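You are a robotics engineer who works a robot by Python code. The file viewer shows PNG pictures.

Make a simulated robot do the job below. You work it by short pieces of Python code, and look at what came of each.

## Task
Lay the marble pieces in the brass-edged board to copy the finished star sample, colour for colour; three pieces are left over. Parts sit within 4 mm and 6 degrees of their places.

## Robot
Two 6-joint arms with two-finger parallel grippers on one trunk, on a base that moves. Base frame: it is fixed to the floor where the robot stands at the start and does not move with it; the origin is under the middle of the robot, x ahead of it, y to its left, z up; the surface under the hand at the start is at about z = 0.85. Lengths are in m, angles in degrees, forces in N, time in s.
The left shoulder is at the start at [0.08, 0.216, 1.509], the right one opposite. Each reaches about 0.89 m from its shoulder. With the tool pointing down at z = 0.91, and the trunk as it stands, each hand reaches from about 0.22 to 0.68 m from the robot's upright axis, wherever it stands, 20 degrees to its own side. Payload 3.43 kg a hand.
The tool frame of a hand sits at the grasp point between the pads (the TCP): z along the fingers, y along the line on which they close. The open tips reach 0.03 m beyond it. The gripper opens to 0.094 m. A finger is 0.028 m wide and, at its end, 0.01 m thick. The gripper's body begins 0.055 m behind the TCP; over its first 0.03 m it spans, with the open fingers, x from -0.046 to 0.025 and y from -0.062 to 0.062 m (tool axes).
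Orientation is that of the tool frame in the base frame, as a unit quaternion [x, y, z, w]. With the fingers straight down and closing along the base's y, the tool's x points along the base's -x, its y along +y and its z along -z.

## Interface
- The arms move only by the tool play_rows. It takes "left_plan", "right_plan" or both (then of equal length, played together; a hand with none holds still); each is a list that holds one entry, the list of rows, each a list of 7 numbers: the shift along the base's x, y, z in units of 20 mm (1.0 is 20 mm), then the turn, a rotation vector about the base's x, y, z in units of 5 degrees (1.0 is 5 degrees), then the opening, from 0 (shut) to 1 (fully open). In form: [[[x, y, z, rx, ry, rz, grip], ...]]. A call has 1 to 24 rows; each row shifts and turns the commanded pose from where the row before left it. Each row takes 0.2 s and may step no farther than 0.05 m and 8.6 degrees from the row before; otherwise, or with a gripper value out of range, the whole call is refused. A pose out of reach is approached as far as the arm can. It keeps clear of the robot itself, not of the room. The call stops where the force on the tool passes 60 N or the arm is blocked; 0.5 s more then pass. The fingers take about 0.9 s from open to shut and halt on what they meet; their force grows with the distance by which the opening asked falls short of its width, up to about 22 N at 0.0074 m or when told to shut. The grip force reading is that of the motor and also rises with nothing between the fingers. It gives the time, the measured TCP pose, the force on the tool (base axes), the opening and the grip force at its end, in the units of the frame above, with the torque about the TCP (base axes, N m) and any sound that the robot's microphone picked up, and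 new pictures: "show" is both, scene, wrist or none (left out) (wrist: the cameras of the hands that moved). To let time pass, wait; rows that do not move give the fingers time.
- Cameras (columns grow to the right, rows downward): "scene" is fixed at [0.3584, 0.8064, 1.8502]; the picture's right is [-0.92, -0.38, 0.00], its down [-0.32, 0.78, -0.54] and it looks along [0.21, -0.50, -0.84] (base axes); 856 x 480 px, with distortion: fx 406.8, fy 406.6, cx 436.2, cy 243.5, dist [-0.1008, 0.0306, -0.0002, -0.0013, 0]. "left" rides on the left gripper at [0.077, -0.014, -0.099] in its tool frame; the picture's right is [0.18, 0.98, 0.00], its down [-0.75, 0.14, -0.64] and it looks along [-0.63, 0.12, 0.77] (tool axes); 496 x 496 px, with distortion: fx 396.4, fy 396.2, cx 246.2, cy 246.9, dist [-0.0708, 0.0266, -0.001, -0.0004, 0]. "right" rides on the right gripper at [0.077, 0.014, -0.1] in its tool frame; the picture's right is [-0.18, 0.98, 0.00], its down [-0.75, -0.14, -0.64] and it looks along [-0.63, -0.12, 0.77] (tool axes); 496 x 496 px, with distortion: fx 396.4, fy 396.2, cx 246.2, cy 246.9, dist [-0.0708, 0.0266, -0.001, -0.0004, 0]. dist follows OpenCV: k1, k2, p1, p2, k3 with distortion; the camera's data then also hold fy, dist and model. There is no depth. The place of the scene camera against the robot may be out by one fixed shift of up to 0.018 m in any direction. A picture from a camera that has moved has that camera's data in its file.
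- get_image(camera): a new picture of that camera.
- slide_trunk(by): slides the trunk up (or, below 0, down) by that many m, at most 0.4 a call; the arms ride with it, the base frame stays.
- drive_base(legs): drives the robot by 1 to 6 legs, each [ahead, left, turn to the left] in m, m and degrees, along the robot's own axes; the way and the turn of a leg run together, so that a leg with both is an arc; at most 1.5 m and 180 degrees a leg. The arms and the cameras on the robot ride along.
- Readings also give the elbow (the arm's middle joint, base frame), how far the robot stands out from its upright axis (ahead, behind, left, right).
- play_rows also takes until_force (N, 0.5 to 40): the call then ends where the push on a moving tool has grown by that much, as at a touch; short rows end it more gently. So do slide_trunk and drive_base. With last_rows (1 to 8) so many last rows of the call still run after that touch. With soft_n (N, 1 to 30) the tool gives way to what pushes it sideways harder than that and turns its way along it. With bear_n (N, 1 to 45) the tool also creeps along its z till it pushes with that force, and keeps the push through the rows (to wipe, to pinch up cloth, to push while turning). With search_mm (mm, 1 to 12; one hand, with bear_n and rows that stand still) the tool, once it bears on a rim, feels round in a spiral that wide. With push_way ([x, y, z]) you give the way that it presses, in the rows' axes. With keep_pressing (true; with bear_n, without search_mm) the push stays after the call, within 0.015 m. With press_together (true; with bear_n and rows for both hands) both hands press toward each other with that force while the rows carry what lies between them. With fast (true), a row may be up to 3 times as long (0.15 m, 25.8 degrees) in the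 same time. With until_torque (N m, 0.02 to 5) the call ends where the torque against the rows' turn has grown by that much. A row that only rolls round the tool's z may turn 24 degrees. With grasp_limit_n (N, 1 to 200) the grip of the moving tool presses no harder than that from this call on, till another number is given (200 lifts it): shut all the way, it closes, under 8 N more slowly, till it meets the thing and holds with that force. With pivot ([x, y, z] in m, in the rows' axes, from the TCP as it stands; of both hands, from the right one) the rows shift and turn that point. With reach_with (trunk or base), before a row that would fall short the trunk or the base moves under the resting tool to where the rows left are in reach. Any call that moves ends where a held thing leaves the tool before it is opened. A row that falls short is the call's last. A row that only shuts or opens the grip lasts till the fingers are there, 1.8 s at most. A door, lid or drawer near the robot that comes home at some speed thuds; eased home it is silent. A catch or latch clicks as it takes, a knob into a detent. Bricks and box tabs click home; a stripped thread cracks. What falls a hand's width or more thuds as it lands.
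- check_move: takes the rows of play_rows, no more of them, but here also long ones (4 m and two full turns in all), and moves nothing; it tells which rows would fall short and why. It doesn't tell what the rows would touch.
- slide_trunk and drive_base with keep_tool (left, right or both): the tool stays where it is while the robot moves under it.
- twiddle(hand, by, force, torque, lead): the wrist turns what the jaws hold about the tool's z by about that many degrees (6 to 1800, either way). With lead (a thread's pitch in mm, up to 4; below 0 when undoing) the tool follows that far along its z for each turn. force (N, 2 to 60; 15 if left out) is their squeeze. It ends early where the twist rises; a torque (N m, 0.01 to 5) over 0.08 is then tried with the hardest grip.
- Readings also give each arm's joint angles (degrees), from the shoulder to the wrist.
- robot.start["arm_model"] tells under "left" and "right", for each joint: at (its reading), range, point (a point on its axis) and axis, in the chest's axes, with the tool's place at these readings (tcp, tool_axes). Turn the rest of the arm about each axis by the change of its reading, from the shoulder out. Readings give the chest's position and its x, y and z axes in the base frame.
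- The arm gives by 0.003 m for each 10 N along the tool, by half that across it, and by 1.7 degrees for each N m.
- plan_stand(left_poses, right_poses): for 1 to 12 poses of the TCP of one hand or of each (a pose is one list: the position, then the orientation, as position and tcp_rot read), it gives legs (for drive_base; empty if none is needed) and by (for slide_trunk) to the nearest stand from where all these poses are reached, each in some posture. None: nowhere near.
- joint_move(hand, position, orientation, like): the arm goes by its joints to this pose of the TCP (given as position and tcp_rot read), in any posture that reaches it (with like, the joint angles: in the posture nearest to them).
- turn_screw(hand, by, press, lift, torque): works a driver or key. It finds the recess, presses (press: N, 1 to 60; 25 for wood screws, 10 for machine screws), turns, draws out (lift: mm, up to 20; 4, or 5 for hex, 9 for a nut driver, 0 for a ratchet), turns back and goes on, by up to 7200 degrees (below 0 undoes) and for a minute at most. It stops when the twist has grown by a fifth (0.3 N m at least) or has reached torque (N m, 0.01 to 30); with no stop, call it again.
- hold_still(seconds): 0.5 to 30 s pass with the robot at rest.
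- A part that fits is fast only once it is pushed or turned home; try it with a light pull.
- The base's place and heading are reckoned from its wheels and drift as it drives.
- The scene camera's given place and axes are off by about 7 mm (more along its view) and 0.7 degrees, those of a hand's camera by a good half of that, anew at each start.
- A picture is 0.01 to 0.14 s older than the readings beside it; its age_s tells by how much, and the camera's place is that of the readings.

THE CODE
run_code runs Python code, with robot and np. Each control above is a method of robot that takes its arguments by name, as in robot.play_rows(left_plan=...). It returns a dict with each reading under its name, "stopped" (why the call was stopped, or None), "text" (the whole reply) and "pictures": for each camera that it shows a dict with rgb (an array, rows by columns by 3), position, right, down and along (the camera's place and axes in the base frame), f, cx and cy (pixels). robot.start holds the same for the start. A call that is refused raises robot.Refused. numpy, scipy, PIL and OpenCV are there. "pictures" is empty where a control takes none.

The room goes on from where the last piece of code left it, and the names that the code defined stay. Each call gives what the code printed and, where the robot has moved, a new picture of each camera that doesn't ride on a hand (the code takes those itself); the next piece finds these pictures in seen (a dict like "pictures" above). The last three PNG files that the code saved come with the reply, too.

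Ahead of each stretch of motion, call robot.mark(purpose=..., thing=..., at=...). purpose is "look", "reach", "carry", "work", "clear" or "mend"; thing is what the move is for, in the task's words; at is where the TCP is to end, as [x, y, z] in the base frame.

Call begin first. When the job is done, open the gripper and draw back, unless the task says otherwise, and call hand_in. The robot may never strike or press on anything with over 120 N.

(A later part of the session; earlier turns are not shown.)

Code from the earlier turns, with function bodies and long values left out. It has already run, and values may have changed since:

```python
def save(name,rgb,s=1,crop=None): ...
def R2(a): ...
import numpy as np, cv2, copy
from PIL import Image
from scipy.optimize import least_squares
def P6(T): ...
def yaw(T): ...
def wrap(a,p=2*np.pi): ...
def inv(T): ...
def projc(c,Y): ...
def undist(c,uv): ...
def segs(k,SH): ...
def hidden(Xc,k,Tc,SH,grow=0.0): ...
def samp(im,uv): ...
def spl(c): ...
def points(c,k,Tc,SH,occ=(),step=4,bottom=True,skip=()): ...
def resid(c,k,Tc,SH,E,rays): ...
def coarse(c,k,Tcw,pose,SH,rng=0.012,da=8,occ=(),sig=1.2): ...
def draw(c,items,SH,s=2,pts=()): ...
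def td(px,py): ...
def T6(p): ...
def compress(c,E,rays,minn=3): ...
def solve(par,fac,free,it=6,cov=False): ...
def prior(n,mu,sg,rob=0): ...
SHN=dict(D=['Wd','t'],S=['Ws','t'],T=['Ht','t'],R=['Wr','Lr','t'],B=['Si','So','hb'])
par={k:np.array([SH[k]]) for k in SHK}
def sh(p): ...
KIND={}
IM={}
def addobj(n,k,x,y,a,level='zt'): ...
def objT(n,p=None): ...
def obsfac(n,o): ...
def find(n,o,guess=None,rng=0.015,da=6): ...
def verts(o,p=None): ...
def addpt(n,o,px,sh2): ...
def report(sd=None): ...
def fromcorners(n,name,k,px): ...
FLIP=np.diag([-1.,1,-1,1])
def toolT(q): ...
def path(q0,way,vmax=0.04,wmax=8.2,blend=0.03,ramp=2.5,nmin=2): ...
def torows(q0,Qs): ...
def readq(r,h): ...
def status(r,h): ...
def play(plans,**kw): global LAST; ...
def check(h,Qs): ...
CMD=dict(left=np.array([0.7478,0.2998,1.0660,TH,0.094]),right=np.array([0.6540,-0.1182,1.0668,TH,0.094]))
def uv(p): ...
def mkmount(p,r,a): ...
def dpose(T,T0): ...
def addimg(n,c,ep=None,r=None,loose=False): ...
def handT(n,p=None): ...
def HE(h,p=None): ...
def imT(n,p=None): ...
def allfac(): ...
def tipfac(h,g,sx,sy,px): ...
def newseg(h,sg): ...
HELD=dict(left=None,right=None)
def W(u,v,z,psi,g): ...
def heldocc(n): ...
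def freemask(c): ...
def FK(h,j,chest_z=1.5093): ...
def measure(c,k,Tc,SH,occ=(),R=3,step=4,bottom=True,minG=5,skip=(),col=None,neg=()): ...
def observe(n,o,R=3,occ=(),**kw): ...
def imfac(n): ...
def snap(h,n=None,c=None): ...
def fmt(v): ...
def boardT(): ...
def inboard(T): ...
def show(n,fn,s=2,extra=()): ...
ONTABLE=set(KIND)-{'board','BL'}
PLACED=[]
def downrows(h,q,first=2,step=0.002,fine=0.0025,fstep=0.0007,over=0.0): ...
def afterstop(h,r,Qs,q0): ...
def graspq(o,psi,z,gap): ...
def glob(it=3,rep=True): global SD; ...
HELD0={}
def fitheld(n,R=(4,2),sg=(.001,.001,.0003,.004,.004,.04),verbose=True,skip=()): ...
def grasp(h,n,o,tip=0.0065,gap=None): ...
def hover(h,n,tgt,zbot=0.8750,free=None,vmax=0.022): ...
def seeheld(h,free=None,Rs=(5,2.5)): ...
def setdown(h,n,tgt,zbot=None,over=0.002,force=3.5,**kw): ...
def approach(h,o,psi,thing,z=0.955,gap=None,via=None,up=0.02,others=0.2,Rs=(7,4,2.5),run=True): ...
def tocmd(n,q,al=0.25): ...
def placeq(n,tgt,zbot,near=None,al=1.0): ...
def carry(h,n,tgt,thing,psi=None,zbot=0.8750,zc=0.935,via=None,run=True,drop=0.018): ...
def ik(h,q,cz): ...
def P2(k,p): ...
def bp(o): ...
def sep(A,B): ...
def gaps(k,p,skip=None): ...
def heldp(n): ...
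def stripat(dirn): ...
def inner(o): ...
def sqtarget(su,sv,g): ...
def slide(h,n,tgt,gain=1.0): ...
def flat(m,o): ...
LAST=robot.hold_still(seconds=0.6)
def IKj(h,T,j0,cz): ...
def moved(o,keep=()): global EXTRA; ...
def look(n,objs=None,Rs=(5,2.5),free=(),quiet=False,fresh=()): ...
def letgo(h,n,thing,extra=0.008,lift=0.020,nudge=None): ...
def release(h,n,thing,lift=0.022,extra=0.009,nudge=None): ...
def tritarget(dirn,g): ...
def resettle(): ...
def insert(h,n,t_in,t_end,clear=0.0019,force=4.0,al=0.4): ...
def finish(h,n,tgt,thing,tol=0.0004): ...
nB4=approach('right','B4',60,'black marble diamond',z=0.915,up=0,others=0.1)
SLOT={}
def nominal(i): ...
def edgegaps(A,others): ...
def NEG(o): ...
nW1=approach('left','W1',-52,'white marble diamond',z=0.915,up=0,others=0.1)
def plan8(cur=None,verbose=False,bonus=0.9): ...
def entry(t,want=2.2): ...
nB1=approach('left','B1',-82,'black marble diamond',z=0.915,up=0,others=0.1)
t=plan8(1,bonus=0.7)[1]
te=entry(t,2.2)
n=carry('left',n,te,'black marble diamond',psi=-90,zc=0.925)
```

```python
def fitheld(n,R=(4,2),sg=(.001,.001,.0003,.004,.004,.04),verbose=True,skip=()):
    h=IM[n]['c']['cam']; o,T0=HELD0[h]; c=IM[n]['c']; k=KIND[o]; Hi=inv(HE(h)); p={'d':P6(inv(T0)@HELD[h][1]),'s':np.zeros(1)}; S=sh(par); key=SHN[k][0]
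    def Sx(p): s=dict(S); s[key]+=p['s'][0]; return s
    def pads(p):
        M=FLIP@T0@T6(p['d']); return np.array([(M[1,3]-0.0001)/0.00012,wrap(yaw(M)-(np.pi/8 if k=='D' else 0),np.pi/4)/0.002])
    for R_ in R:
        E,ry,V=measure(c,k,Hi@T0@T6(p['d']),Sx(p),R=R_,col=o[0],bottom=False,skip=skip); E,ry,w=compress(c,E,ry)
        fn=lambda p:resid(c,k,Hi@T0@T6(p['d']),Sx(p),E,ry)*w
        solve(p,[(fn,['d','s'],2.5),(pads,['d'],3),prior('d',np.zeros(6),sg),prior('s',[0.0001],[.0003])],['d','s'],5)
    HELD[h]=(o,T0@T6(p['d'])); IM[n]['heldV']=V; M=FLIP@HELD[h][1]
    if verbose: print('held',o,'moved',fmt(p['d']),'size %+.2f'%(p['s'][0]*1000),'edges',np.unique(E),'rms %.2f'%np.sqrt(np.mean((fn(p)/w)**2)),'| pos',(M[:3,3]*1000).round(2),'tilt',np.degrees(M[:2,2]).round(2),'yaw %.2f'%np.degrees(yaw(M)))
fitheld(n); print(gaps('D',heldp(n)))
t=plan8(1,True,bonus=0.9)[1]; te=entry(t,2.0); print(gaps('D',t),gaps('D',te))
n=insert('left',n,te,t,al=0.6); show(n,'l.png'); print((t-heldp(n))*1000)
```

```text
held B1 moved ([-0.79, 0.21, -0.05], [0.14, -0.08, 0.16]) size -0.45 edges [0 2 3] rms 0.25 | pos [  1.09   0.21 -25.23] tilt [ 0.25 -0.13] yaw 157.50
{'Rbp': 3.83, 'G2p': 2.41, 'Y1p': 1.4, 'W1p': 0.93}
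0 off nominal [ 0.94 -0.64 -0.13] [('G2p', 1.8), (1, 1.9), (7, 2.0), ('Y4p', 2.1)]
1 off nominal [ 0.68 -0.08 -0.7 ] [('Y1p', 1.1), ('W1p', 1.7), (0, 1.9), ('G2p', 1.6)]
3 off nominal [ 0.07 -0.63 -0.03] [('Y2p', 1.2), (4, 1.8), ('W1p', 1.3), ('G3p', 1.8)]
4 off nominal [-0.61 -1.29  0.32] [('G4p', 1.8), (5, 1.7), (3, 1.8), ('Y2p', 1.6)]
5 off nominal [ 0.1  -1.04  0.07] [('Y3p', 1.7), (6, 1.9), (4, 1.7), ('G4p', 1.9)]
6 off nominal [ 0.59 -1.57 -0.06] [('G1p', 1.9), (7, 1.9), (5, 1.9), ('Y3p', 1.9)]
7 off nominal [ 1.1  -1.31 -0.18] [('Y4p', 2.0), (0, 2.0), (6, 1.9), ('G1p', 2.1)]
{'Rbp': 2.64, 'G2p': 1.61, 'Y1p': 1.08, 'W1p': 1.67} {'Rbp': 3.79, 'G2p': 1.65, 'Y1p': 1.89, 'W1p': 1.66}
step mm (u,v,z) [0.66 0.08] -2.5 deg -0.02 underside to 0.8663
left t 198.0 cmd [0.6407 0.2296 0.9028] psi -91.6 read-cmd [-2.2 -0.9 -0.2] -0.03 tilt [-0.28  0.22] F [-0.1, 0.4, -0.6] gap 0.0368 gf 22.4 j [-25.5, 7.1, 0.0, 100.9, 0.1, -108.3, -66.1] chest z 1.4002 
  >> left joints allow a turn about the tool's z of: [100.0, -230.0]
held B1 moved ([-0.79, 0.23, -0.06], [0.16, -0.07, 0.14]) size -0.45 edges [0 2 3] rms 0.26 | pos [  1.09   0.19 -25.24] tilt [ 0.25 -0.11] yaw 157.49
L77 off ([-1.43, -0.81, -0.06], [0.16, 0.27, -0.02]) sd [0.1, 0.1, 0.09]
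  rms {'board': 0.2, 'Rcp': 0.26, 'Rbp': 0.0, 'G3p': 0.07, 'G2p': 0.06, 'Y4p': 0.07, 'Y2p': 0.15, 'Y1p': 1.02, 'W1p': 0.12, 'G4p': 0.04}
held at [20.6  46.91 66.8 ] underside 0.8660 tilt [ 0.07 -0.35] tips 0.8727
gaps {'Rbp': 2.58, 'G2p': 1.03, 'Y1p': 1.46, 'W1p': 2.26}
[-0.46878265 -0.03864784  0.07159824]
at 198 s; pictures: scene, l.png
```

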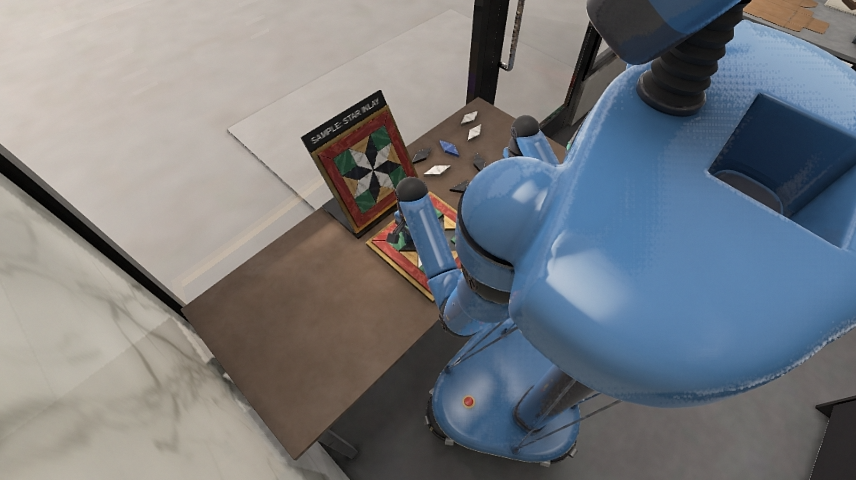

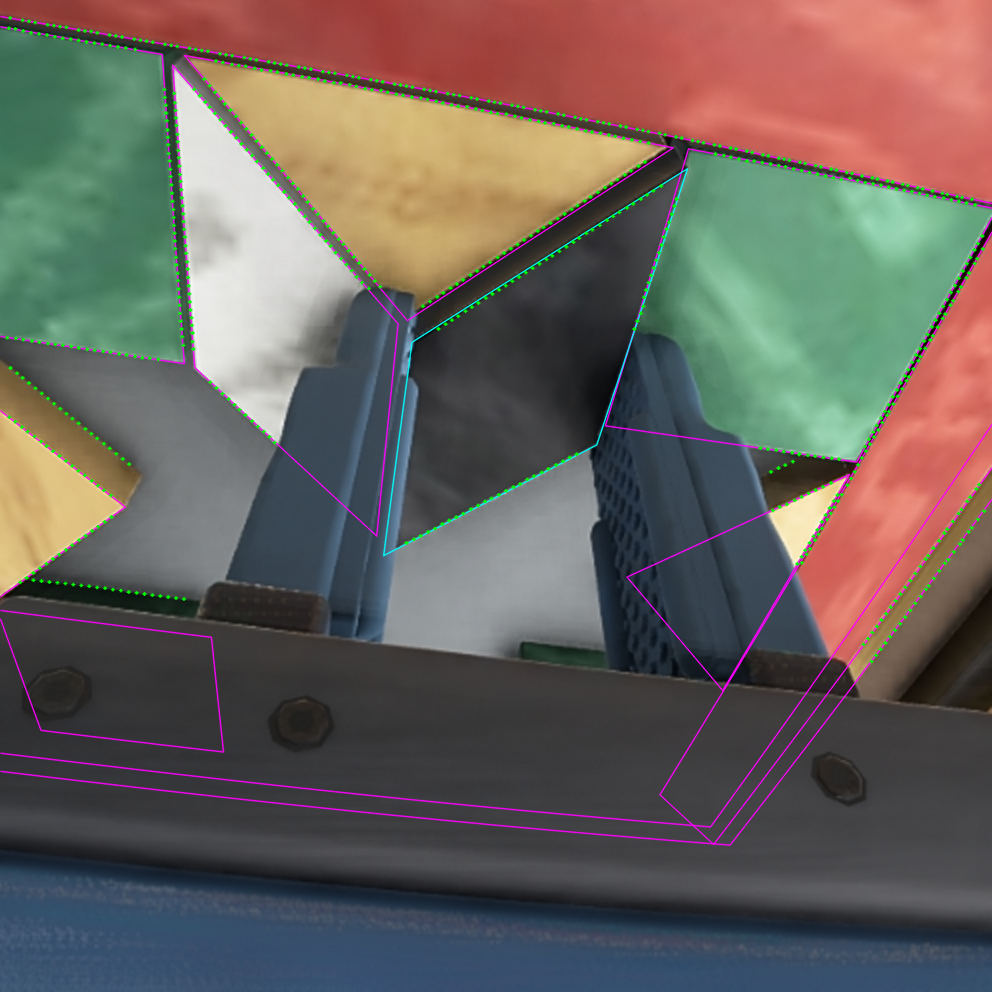

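```python
par['Ht'][0]=0.0372
n=finish('left',n,t,'black marble diamond',tol=0.0007); SLOT[1]='B1p'; show(n,'l.png'); print('off nominal',(bp('B1p')-nominal(1))*[1000,1000,57.3]); save('s.png',IM[n]['c']['rgb'],2)
qp=W(0.03,0.42,0.935,-90,0.094); Qs=path(CMD['left'],[qp]); print(check('left',Qs))
robot.mark(purpose='clear',thing='black marble diamond',at=qp[:3].tolist()); r=play({'left':Qs})
T8=plan8(3,True)
```

```text
nudge [-0. -0.] 0
left t 199.6 cmd [0.6407 0.2296 0.9228] psi -91.6 read-cmd [-1.1  0.3 -0.1] 0.06 tilt [-0.07 -0.32] F [0.4, -0.2, 0.3] gap 0.046 gf 0.0 j [-25.4, 7.4, 0.0, 104.2, 0.3, -111.4, -66.1] chest z 1.4002 
  >> left joints allow a turn about the tool's z of: [100.0, -230.0]
L78 off ([-1.76, -0.26, 0.26], [-0.3, -0.01, -0.02]) sd [0.09, 0.1, 0.08]
  rms {'board': 0.15, 'Rcp': 0.12, 'Rbp': 0.06, 'Rap': 0.21, 'G3p': 0.14, 'G4p': 0.09, 'G2p': 0.17, 'G1p': 0.19, 'Y4p': 0.12, 'Y2p': 0.15, 'Y1p': 0.05, 'W1p': 0.35, 'B1p': 0.87}
  shifted {'Y1p': [-0.41, 0.05], 'B1p': [-0.17, 0.77]}
B1p at [20.42 47.68 65.39] gaps {'Rbp': 2.15, 'G2p': 0.15, 'Y1p': 1.11, 'W1p': 0.56}
free fit B1p ([0.9, 0.92, 3.25], [4.05, -2.49, 1.08]) edges [0 1 2 3]
off nominal [ 0.97864273  0.73303424 -2.1087703 ]
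every row is in reach
left t 202.4 cmd [0.7907 0.5687 0.935 ] psi -91.0 read-cmd [-3.   1.5 -0.2] -0.03 tilt [-0.16 -0.38] F [0.1, 0.2, -0.5] gap 0.0934 gf 0.1 j [28.8, 12.1, 0.0, 100.3, 0.3, -112.5, -119.6] chest z 1.4002 
  >> left joints allow a turn about the tool's z of: [50.0, -290.0]
0 off nominal [ 0.49 -0.73 -0.4 ] [('G2p', 1.7), ('B1p', 1.9), (7, 1.9), ('Y4p', 2.1)]
3 off nominal [-0.64 -0.01  0.43] [('Y2p', 1.4), (4, 2.1), ('W1p', 1.4), ('G3p', 1.0)]
4 off nominal [-0.31 -0.79  0.49] [('G4p', 2.0), (5, 1.8), (3, 2.1), ('Y2p', 1.9)]
5 off nominal [-0.18 -1.32  0.18] [('Y3p', 1.9), (6, 1.9), (4, 1.8), ('G4p', 2.0)]
6 off nominal [ 0.38 -1.46 -0.02] [('G1p', 2.0), (7, 2.1), (5, 1.9), ('Y3p', 2.0)]
7 off nominal [ 1.18 -1.26 -0.09] [('Y4p', 2.2), (0, 1.9), (6, 2.1), ('G1p', 2.1)]
at 202 s; pictures: scene, l.png, s.png
```

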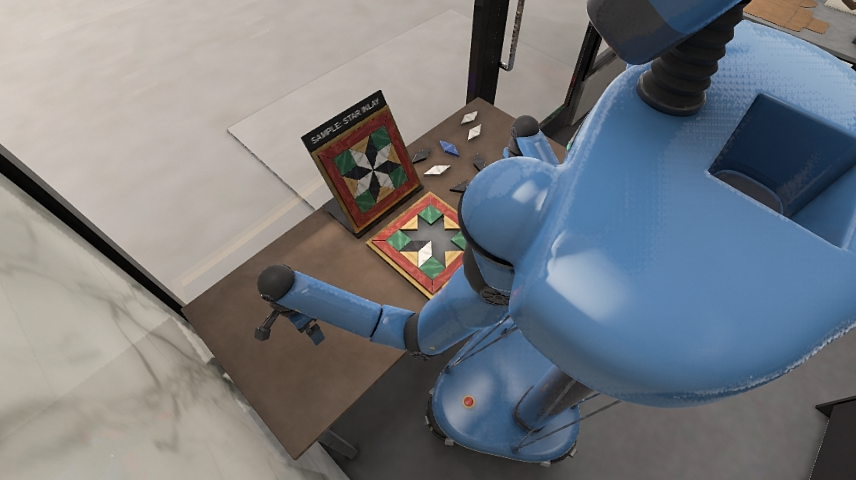

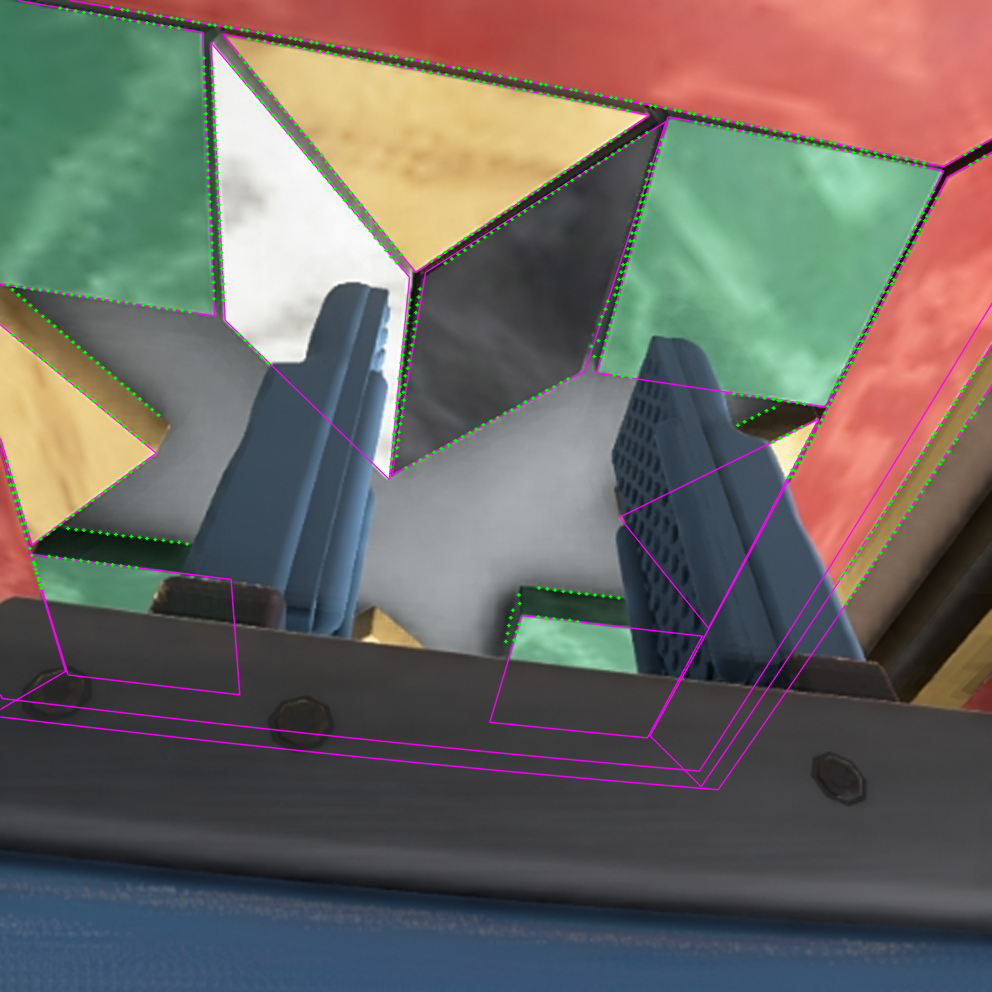

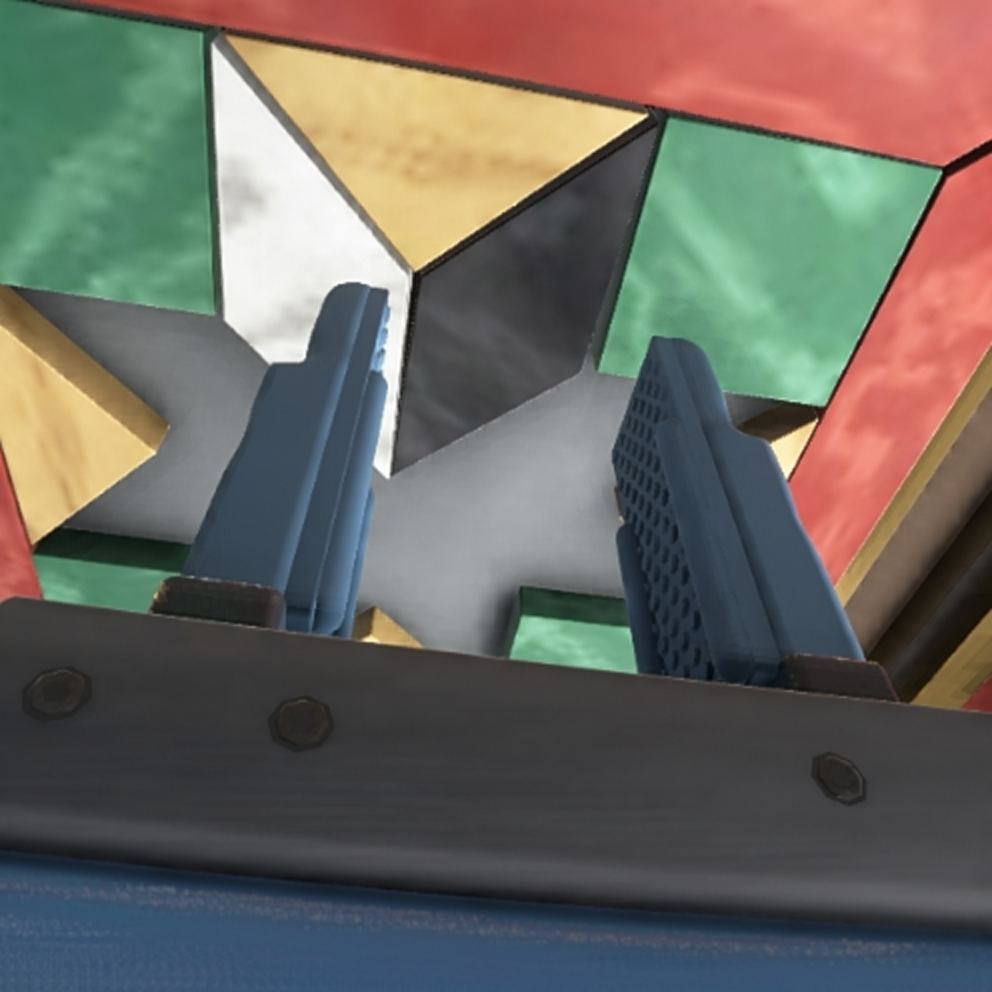

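```python
print(IM[n]['obs']['B1p'][0],(obsfac(n,'B1p')[0](par)/IM[n]['obs']['B1p'][2]).round(2))
SKIP={}
def look(n,objs=None,Rs=(5,2.5),free=(),quiet=False,fresh=()):
    h=IM[n]['c']['cam']; ho=heldocc(n); objs=objs or ['board']+PLACED
    if 'pri' not in IM[n]: IM[n]['pri']={o:par['o_'+o].copy() for o in PLACED}
    P0=IM[n]['pri']
    for R in Rs:
        Wc=inv(imT(n)); occ0=[(p,(KIND[p],Wc@objT(p),0.0)) for p in PLACED]; cu=uv(imT(n)[:2,3])
        for o in objs:
            occ=ho+[t for p,t in occ0 if p!=o]; skip=(); kw={}
            if o=='board': skip=tuple(i if s<0.135 else i+4 for i,s in enumerate([cu[0],cu[1],-cu[0],-cu[1]]))
            elif o in PLACED and KIND[o]=='R': skip=(7,)
            elif o in PLACED and o[0]=='B':
                # a black edge that faces away from the camera and has a neighbour has too little contrast
                ng=NEG(o); oc=inv(Wc@objT(o))[:3,3]; S=segs('D',sh(par))
                skip=tuple(k for k in ng if np.array([(S[k,1]-S[k,0])[1],-(S[k,1]-S[k,0])[0],0])@(oc-S[k,0])/0.053<0.004); kw=dict(neg=ng)
            observe(n,o,R=R,occ=occ,bottom=(R<3 and o!='board'),skip=skip,**kw)
        fo=[o for o in free if o in IM[n]['obs']]
        F=[obsfac(n,o) for o in IM[n]['obs']]+imfac(n)
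        for o in fo:
            if o in PLACED: s=4 if o in fresh else 1; F.append(prior('o_'+o,P0[o],[.00025*s,.00025*s,(.002 if KIND[o]=='R' else .007)*s],3))
            else: F+=[obsfac(m,o) for m in IM if m!=n and o in IM[m]['obs']]+[prior('o_'+o,par['o_'+o].copy(),[.003,.003,.05],3)]
        cost,sd=solve(par,F,['i_'+n]+['o_'+o for o in fo],5,True)
    if not quiet:
        print(n,'off',fmt(par['i_'+n]),'sd',fmt(sd['i_'+n])[0])
        print('  rms',{o:round(float(np.sqrt(np.mean((obsfac(n,o)[0](par)/IM[n]['obs'][o][2])**2))),2) for o in IM[n]['obs']})
        mv={o:(R2(-par['o_board'][2])@(par['o_'+o]-P0[o])[:2]*1000).round(2).tolist() for o in fo if o in P0 and np.abs((par['o_'+o]-P0[o])[:2]).max()>0.0003}
        if mv: print('  shifted',mv)
look(n,free=PLACED,fresh=['B1p'],Rs=(4,2.5)); print(inboard(objT('B1p')),gaps('D',bp('B1p'),'B1p')); flat(n,'B1p')
c=IM[n]['c']; a=cv2.resize(c['rgb'][40:250,170:350],None,fx=4,fy=4,interpolation=cv2.INTER_CUBIC); b=draw(c,[('D',inv(imT(n))@objT('B1p'))],sh(par),4)[160:1000,680:1400]
Image.fromarray((255*(np.concatenate([a,b],1)/255.)**0.7).astype(np.uint8)).save('l.png')
```

```text
[0 0 1 1 2 2 3 3] [ 0.08 -0.96  1.14 -0.01  0.09 -0.41  1.91  0.05]
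L78 off ([-1.76, -0.24, 0.29], [-0.3, -0.01, -0.02]) sd [0.09, 0.1, 0.08]
  rms {'board': 0.17, 'Rcp': 0.12, 'Rbp': 0.06, 'Rap': 0.21, 'G3p': 0.13, 'G4p': 0.09, 'G2p': 0.16, 'G1p': 0.19, 'Y4p': 0.12, 'Y2p': 0.15, 'Y1p': 0.05, 'W1p': 0.36, 'B1p': 0.53}
  shifted {'Y1p': [-0.41, 0.06], 'B1p': [-0.45, 0.49]}
[20.15 47.4  65.44] {'Rbp': 2.41, 'G2p': 0.48, 'Y1p': 1.13, 'W1p': 0.33}
free fit B1p ([-0.18, -0.5, -0.82], [1.18, -1.71, 1.2]) edges [0 2]
at 202 s; pictures: l.png
```

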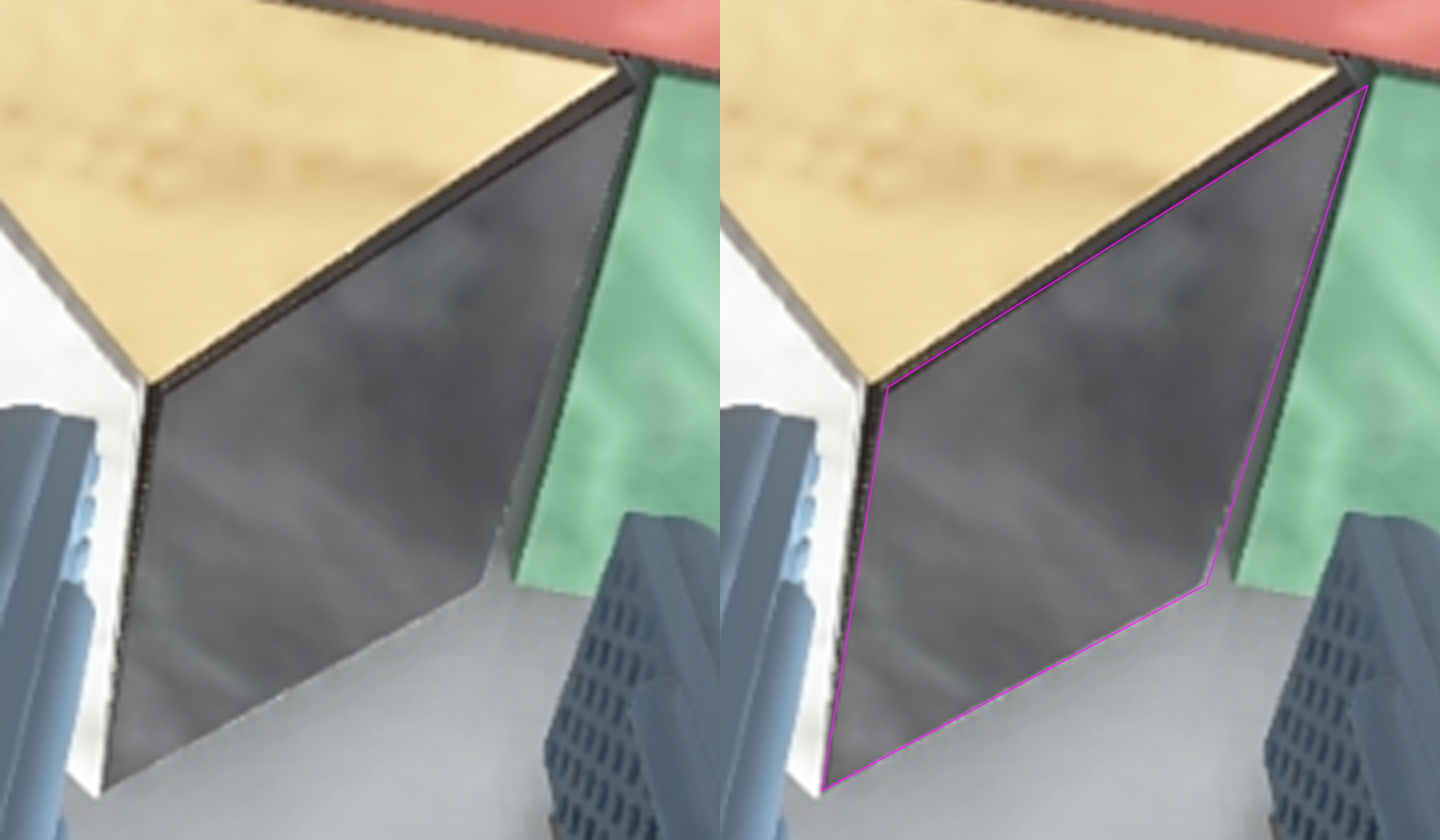

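```python
t=plan8(3,bonus=0.8)[3]; te=entry(t,2.0); print(gaps('D',t),gaps('D',te))
robot.mark(purpose='reach',thing='black marble diamond',at=[*par['o_B4'][:2].tolist(),0.8875])
n=grasp('right',nB4,'B4',tip=0.0075); show(n,'l.png')
assert abs(LAST['right_finger_gap']-0.0371)<0.0012
n=carry('right',n,te,'black marble diamond',psi=135,zc=0.925); print(gaps('D',heldp(n))); show(n,'r.png')
```

```text
{'Rap': 1.38, 'G3p': 1.09, 'Y2p': 1.38, 'W1p': 1.36, 'B1p': 2.71} {'Rap': 2.16, 'G3p': 1.88, 'Y2p': 1.36, 'W1p': 1.37, 'B1p': 2.72}
right t 204.8 cmd [ 0.4391 -0.0814  0.8866] psi 66.4 read-cmd [-2.3 -0.2 -0.8] -0.06 tilt [-0.04  0.11] F [-0.5, -1.4, 0.4] gap 0.037 gf 22.1 j [19.9, -8.2, 0.0, 114.9, 0.1, -106.9, -86.2] chest z 1.4002 
  >> right joints allow a turn about the tool's z of: [250.0, -80.0]
R79 off ([-2.73, 0.17, -0.02], [0.13, 0.06, -0.12]) sd [0.34, 0.18, 0.26]
  rms {'B5': 0.08}
held B4 moved ([-0.01, 0.55, -0.02], [0.13, 0.26, 0.12]) size -0.39 edges [1 2 3] rms 0.18 | pos [ -0.66  -0.36 -25.57] tilt [0.34 0.12] yaw 22.65
14 rows; psi 135.4; every row is in reach
right t 208.1 cmd [0.5678 0.2285 0.9117] psi 134.4 read-cmd [-0.7 -1.2  1.7] -0.12 tilt [0.16 0.03] F [0.0, -0.1, -0.7] gap 0.037 gf 21.6 j [-39.1, 3.7, 0.0, 107.0, -0.1, -110.5, -95.1] chest z 1.4002 
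  >> right joints allow a turn about the tool's z of: [260.0, -70.0]
held B4 moved ([0.35, 0.63, -0.0], [0.11, 0.25, 0.1]) size -0.36 edges [1 2 3] rms 0.12 | pos [ -0.36  -0.14 -25.55] tilt [0.32 0.13] yaw 22.63
R80 off ([-1.43, -1.44, 1.34], [-0.09, -0.17, -0.22]) sd [0.1, 0.13, 0.11]
  rms {'board': 0.12, 'Rbp': 0.1, 'Rap': 0.18, 'G3p': 0.03, 'G4p': 0.22, 'Y2p': 0.18, 'Y1p': 0.04, 'W1p': 0.04, 'B1p': 1.12}
held at [-45.63  18.22 157.78] underside 0.8760 tilt [-0.41  0.34] tips 0.8830
{'Rap': 3.28, 'G3p': 2.29, 'Y2p': 1.86, 'W1p': 0.89, 'B1p': 2.56}
at 208 s; pictures: scene, l.png, r.png
```

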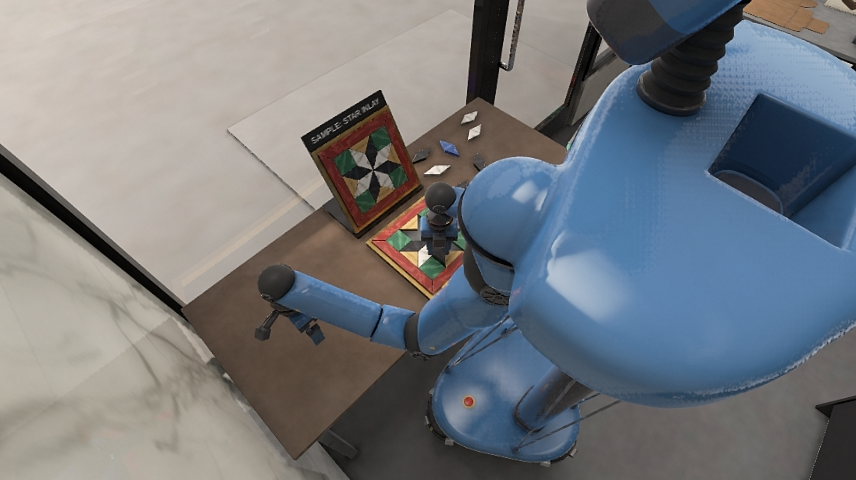

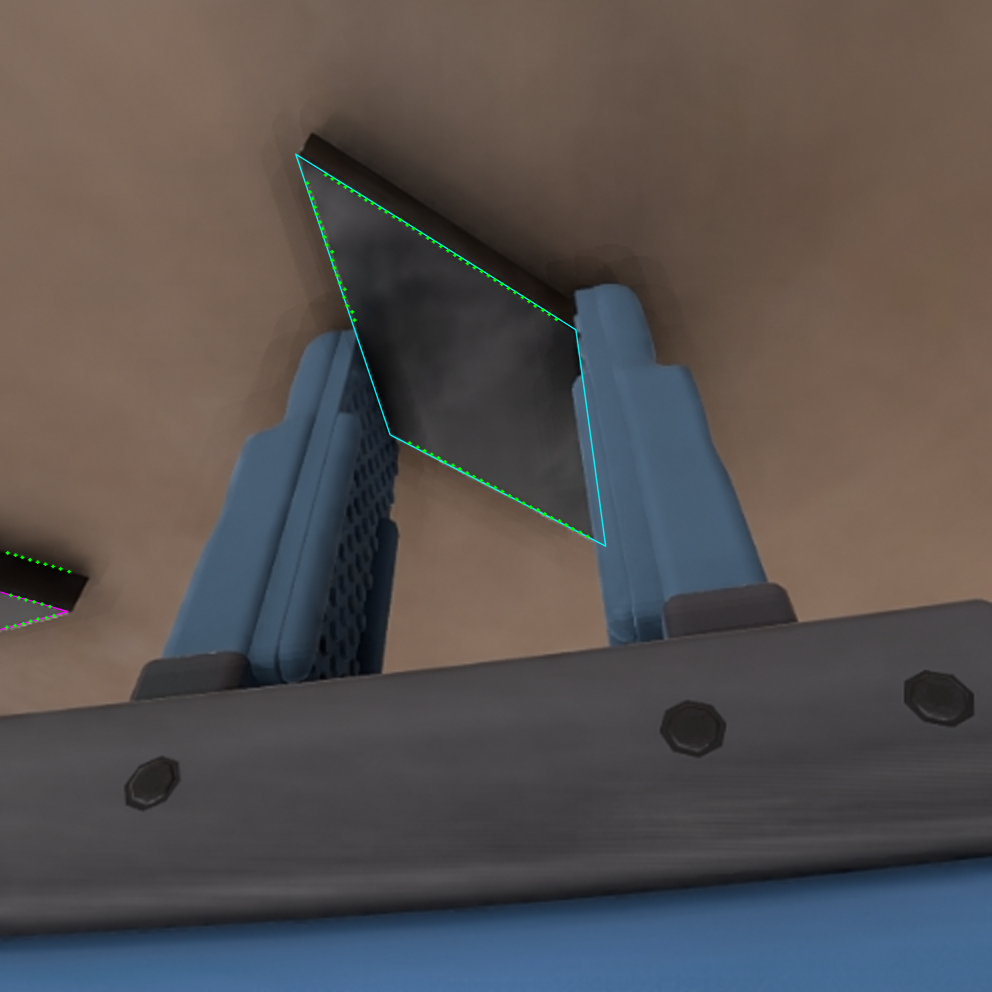

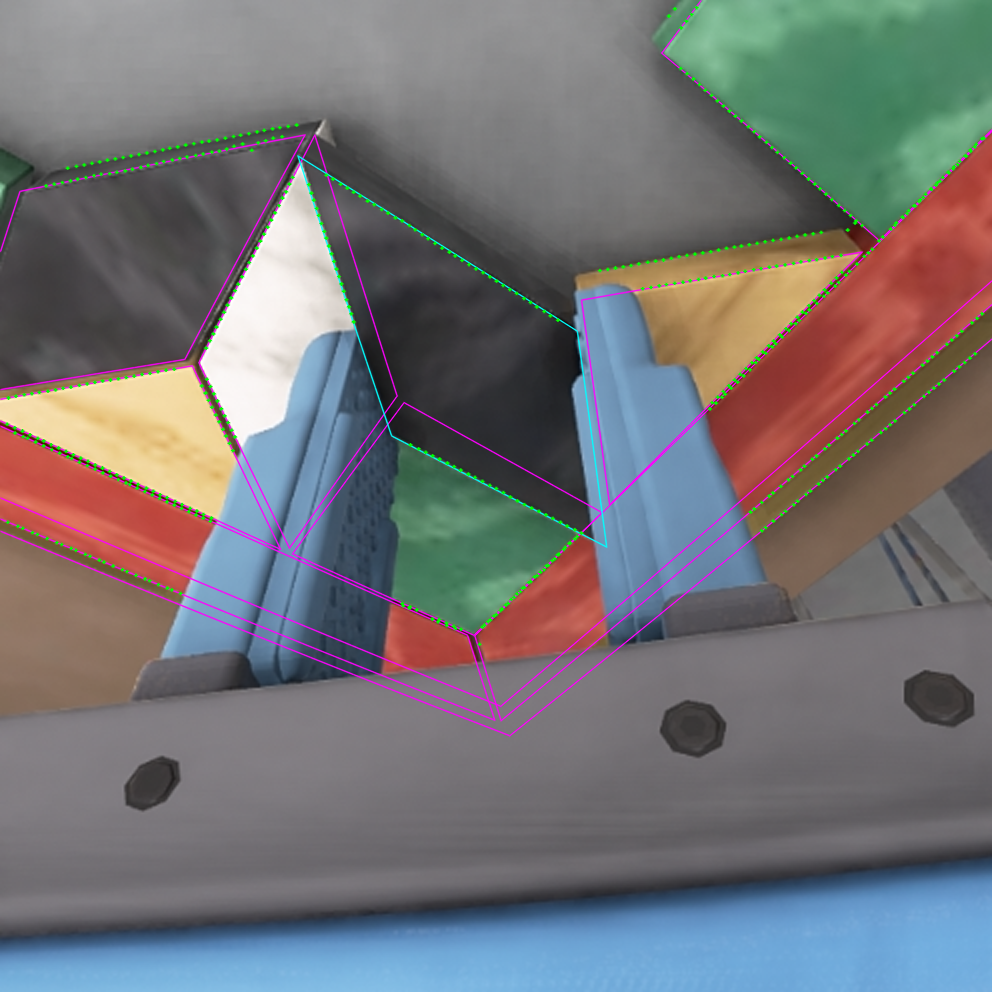

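```python
t=plan8(3,bonus=0.8)[3]; te=entry(t,1.9); print(gaps('D',t),gaps('D',te))
n=insert('right',n,te,t,al=0.45,force=3.5); show(n,'r.png'); print((t-heldp(n))*1000)
```

```text
{'Rap': 1.16, 'G3p': 1.0, 'Y2p': 1.32, 'W1p': 1.41, 'B1p': 3.02} {'Rap': 2.0, 'G3p': 1.78, 'Y2p': 1.36, 'W1p': 1.37, 'B1p': 2.98}
step mm (u,v,z) [-0.87  0.38] -2.9 deg 0.13 underside to 0.8659
right t 210.0 cmd [0.567  0.2299 0.9021] psi 134.5 read-cmd [-3.3 -0.   0.8] 0.07 tilt [0.16 0.03] F [0.3, 0.5, -0.8] gap 0.037 gf 21.8 j [-39.3, 3.1, 0.0, 105.9, -0.1, -108.9, -95.4] chest z 1.4002 
  >> right joints allow a turn about the tool's z of: [260.0, -70.0]
held B4 moved ([-0.41, 0.3, -0.06], [0.1, 0.22, 0.08]) size -0.37 edges [1 2 3] rms 0.14 | pos [ -0.93  -0.74 -25.61] tilt [0.29 0.12] yaw 22.61
R81 off ([-2.53, -1.71, 1.27], [-0.11, -0.13, 0.07]) sd [0.1, 0.13, 0.11]
  rms {'board': 0.14, 'Rbp': 0.05, 'Rap': 0.19, 'G3p': 0.02, 'G4p': 0.22, 'Y2p': 0.2, 'Y1p': 0.04, 'W1p': 0.02, 'B1p': 0.82}
held at [-47.07  18.6  158.16] underside 0.8664 tilt [-0.36  0.33] tips 0.8734
gaps {'Rap': 1.7, 'G3p': 1.83, 'Y2p': 1.13, 'W1p': 1.52, 'B1p': 2.69}
[-0.63800657  0.87936325 -4.49343945]
at 210 s; pictures: scene, r.png
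```

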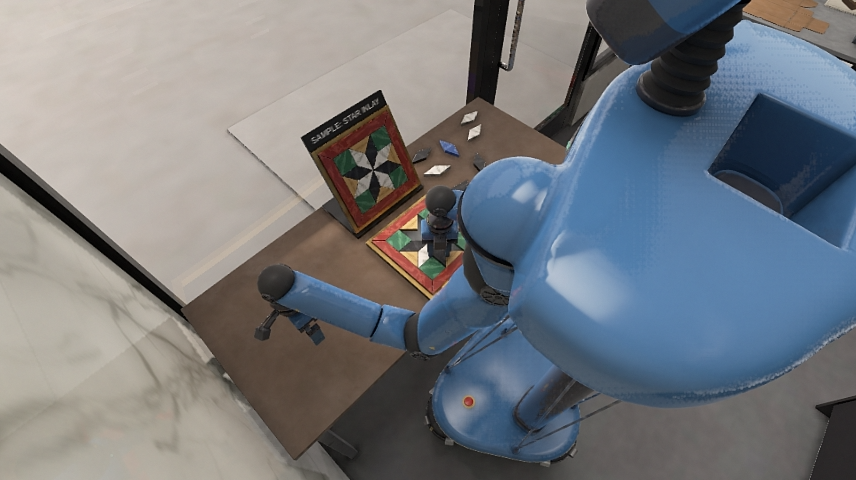

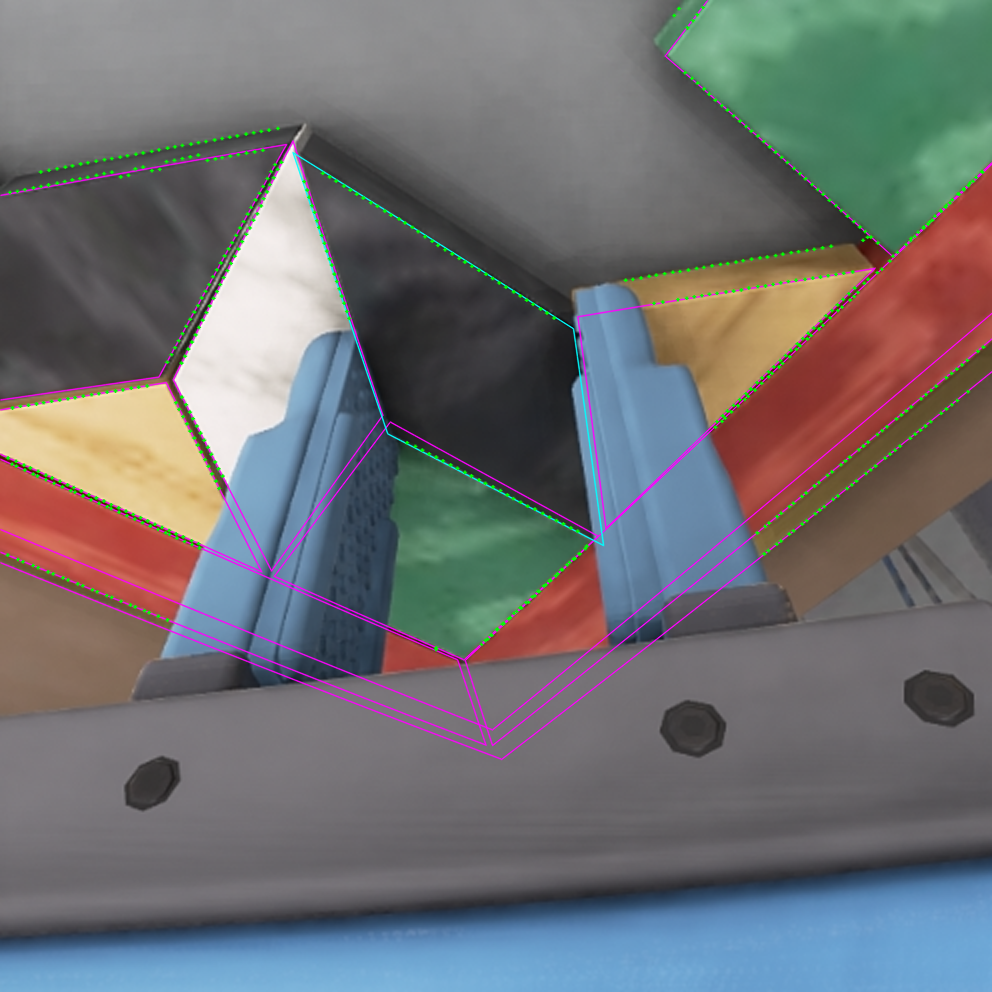

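```python
M=FLIP@HELD['right'][1]; M[:2,3]=[-0.0005,-0.00025]; HELD['right']=('B4',FLIP@M); print(heldp(n)*1000,gaps('D',heldp(n)))
n=finish('right',n,t,'black marble diamond'); SLOT[3]='B4p'; show(n,'l.png'); print('off nominal',(bp('B4p')-nominal(3))*[1000,1000,57.3]); save('s.png',IM[n]['c']['rgb'],2)
resettle(); T8=plan8(4,True)
```

```text
[ -47.71671564   18.55395807 2760.44681599] {'Rap': 1.05, 'G3p': 1.88, 'Y2p': 0.64, 'W1p': 2.01, 'B1p': 3.18}
nudge [0.01 0.93] -0.67
right t 212.0 cmd [0.5673 0.2308 0.9215] psi 134.5 read-cmd [-2.8 -0.1  0.1] 0.07 tilt [0.16 0.03] F [-0.2, -0.2, 0.2] gap 0.0459 gf 0.1 j [-39.5, 4.0, 0.0, 108.3, -0.1, -112.2, -95.2] chest z 1.4002 
  >> right joints allow a turn about the tool's z of: [260.0, -70.0]
R82 off ([-2.39, -1.35, 0.29], [-0.03, -0.12, 0.04]) sd [0.1, 0.11, 0.1]
  rms {'board': 0.1, 'Rbp': 0.03, 'Rap': 0.5, 'G3p': 0.19, 'G4p': 0.02, 'Y2p': 0.25, 'Y1p': 0.05, 'W1p': 0.12, 'B1p': 1.15, 'B4p': 0.65, 'G2p': 0.58}
  shifted {'Rap': [-0.03, -0.59], 'G3p': [0.03, 0.34], 'B4p': [-0.03, 0.87]}
B4p at [-47.73  20.35 158.23] gaps {'Rap': 1.02, 'G3p': 0.49, 'Y2p': 1.51, 'W1p': 0.68, 'B1p': 2.84}
free fit B4p ([-0.04, 0.11, 0.15], [1.33, 1.95, -0.62]) edges [1 5]
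off nominal [-0.78695851  0.90623872  0.73460876]
left steady offset ([-1.98, -0.73, 0.06], [0.01, -0.02, -0.12])
right steady offset ([-2.49, -0.79, 0.46], [-0.1, -0.03, -0.07])
0 off nominal [ 0.88 -0.58 -0.29] [('G2p', 2.0), ('B1p', 1.9), (7, 2.0), ('Y4p', 2.0)]
4 off nominal [-0.55  0.    0.97] [('G4p', 1.9), (5, 2.1), ('B4p', 2.1), ('Y2p', 1.2)]
5 off nominal [-0.19 -0.74  0.39] [('Y3p', 2.2), (6, 1.9), (4, 2.1), ('G4p', 1.8)]
6 off nominal [ 0.35 -1.4   0.02] [('G1p', 2.0), (7, 2.1), (5, 1.9), ('Y3p', 2.1)]
7 off nominal [ 1.19 -1.23 -0.09] [('Y4p', 2.2), (0, 2.0), (6, 2.1), ('G1p', 2.2)]
at 212 s; pictures: scene, l.png, s.png
```

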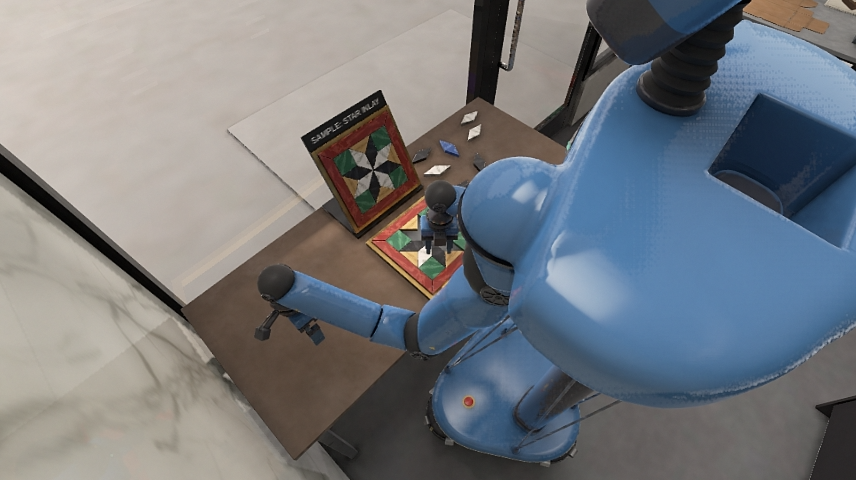

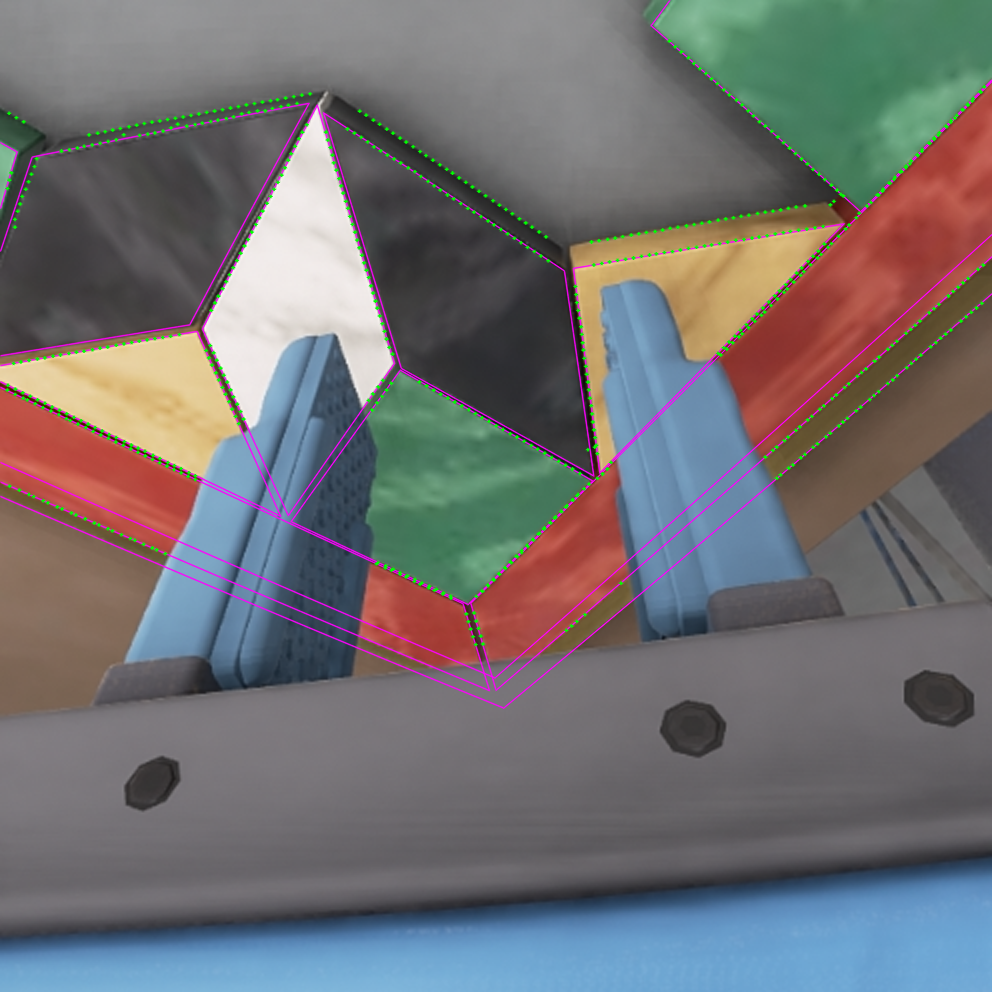

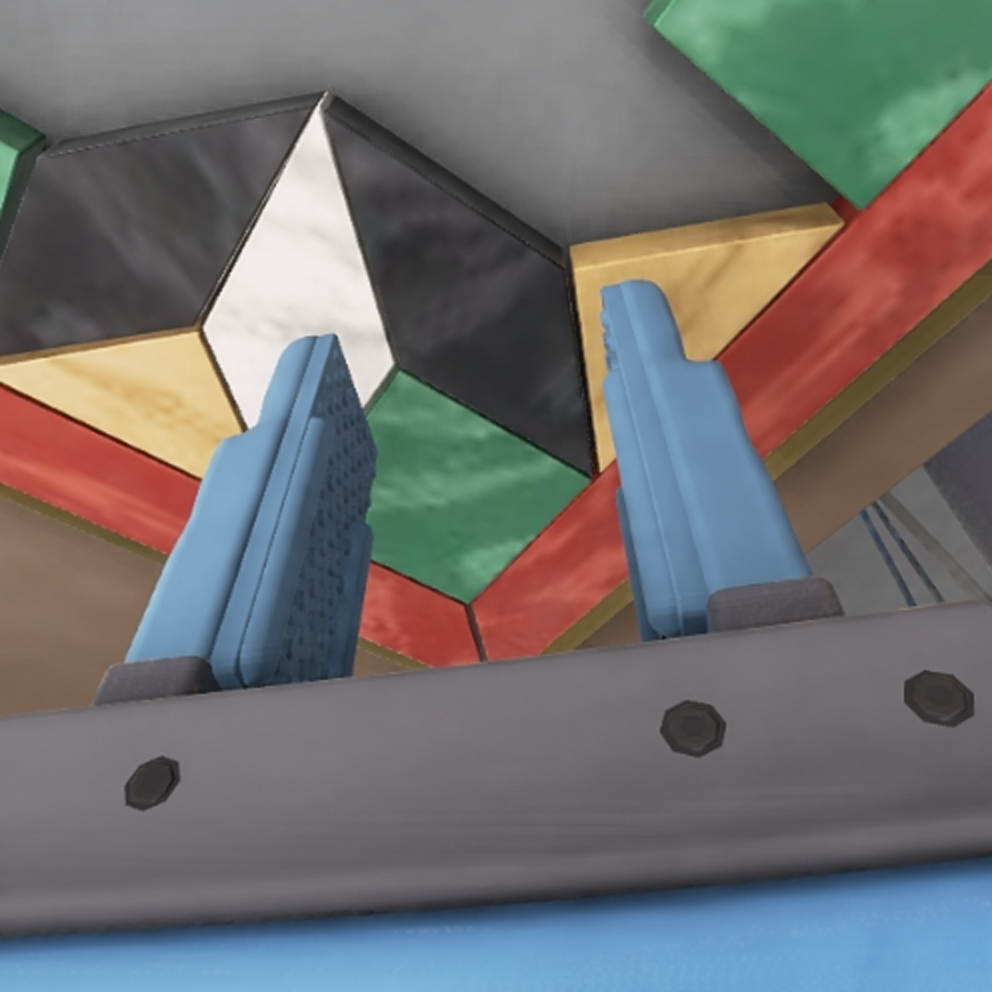

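```python
import inspect
import glob as _g
T8=plan8(4,verbose=True,bonus=0.8)
for o in sorted(ONTABLE): print(o, bp(o)*[1,1,57.3])
r=robot.get_image(camera='scene')
from PIL import Image
p=r['pictures']['scene'] if 'pictures' in r else r
Image.fromarray(p['rgb']).resize((1712,960),Image.LANCZOS).save('sc.png')
show('R82','r.png')
```

```text
0 off nominal [ 0.88 -0.58 -0.29] [('G2p', 2.0), ('B1p', 1.9), (7, 2.0), ('Y4p', 2.0)]
4 off nominal [-0.45 -0.    0.93] [('G4p', 1.9), (5, 2.1), ('B4p', 2.1), ('Y2p', 1.3)]
5 off nominal [-0.19 -0.8   0.36] [('Y3p', 2.2), (6, 1.9), (4, 2.1), ('G4p', 1.8)]
6 off nominal [ 0.35 -1.41  0.01] [('G1p', 2.0), (7, 2.1), (5, 1.9), ('Y3p', 2.0)]
7 off nominal [ 1.19 -1.23 -0.09] [('Y4p', 2.2), (0, 2.0), (6, 2.1), ('G1p', 2.2)]
B2 [ 0.27248979 -0.2365287  92.53795617]
B5 [  0.10688376  -0.34821534 143.34188776]
W2 [ 0.18464919 -0.22247151 67.72215145]
W3 [ 0.2833481  -0.50129969 91.55932105]
W4 [  0.21666221  -0.45371315 101.68399347]
at 212 s; pictures: sc.png, r.png
```

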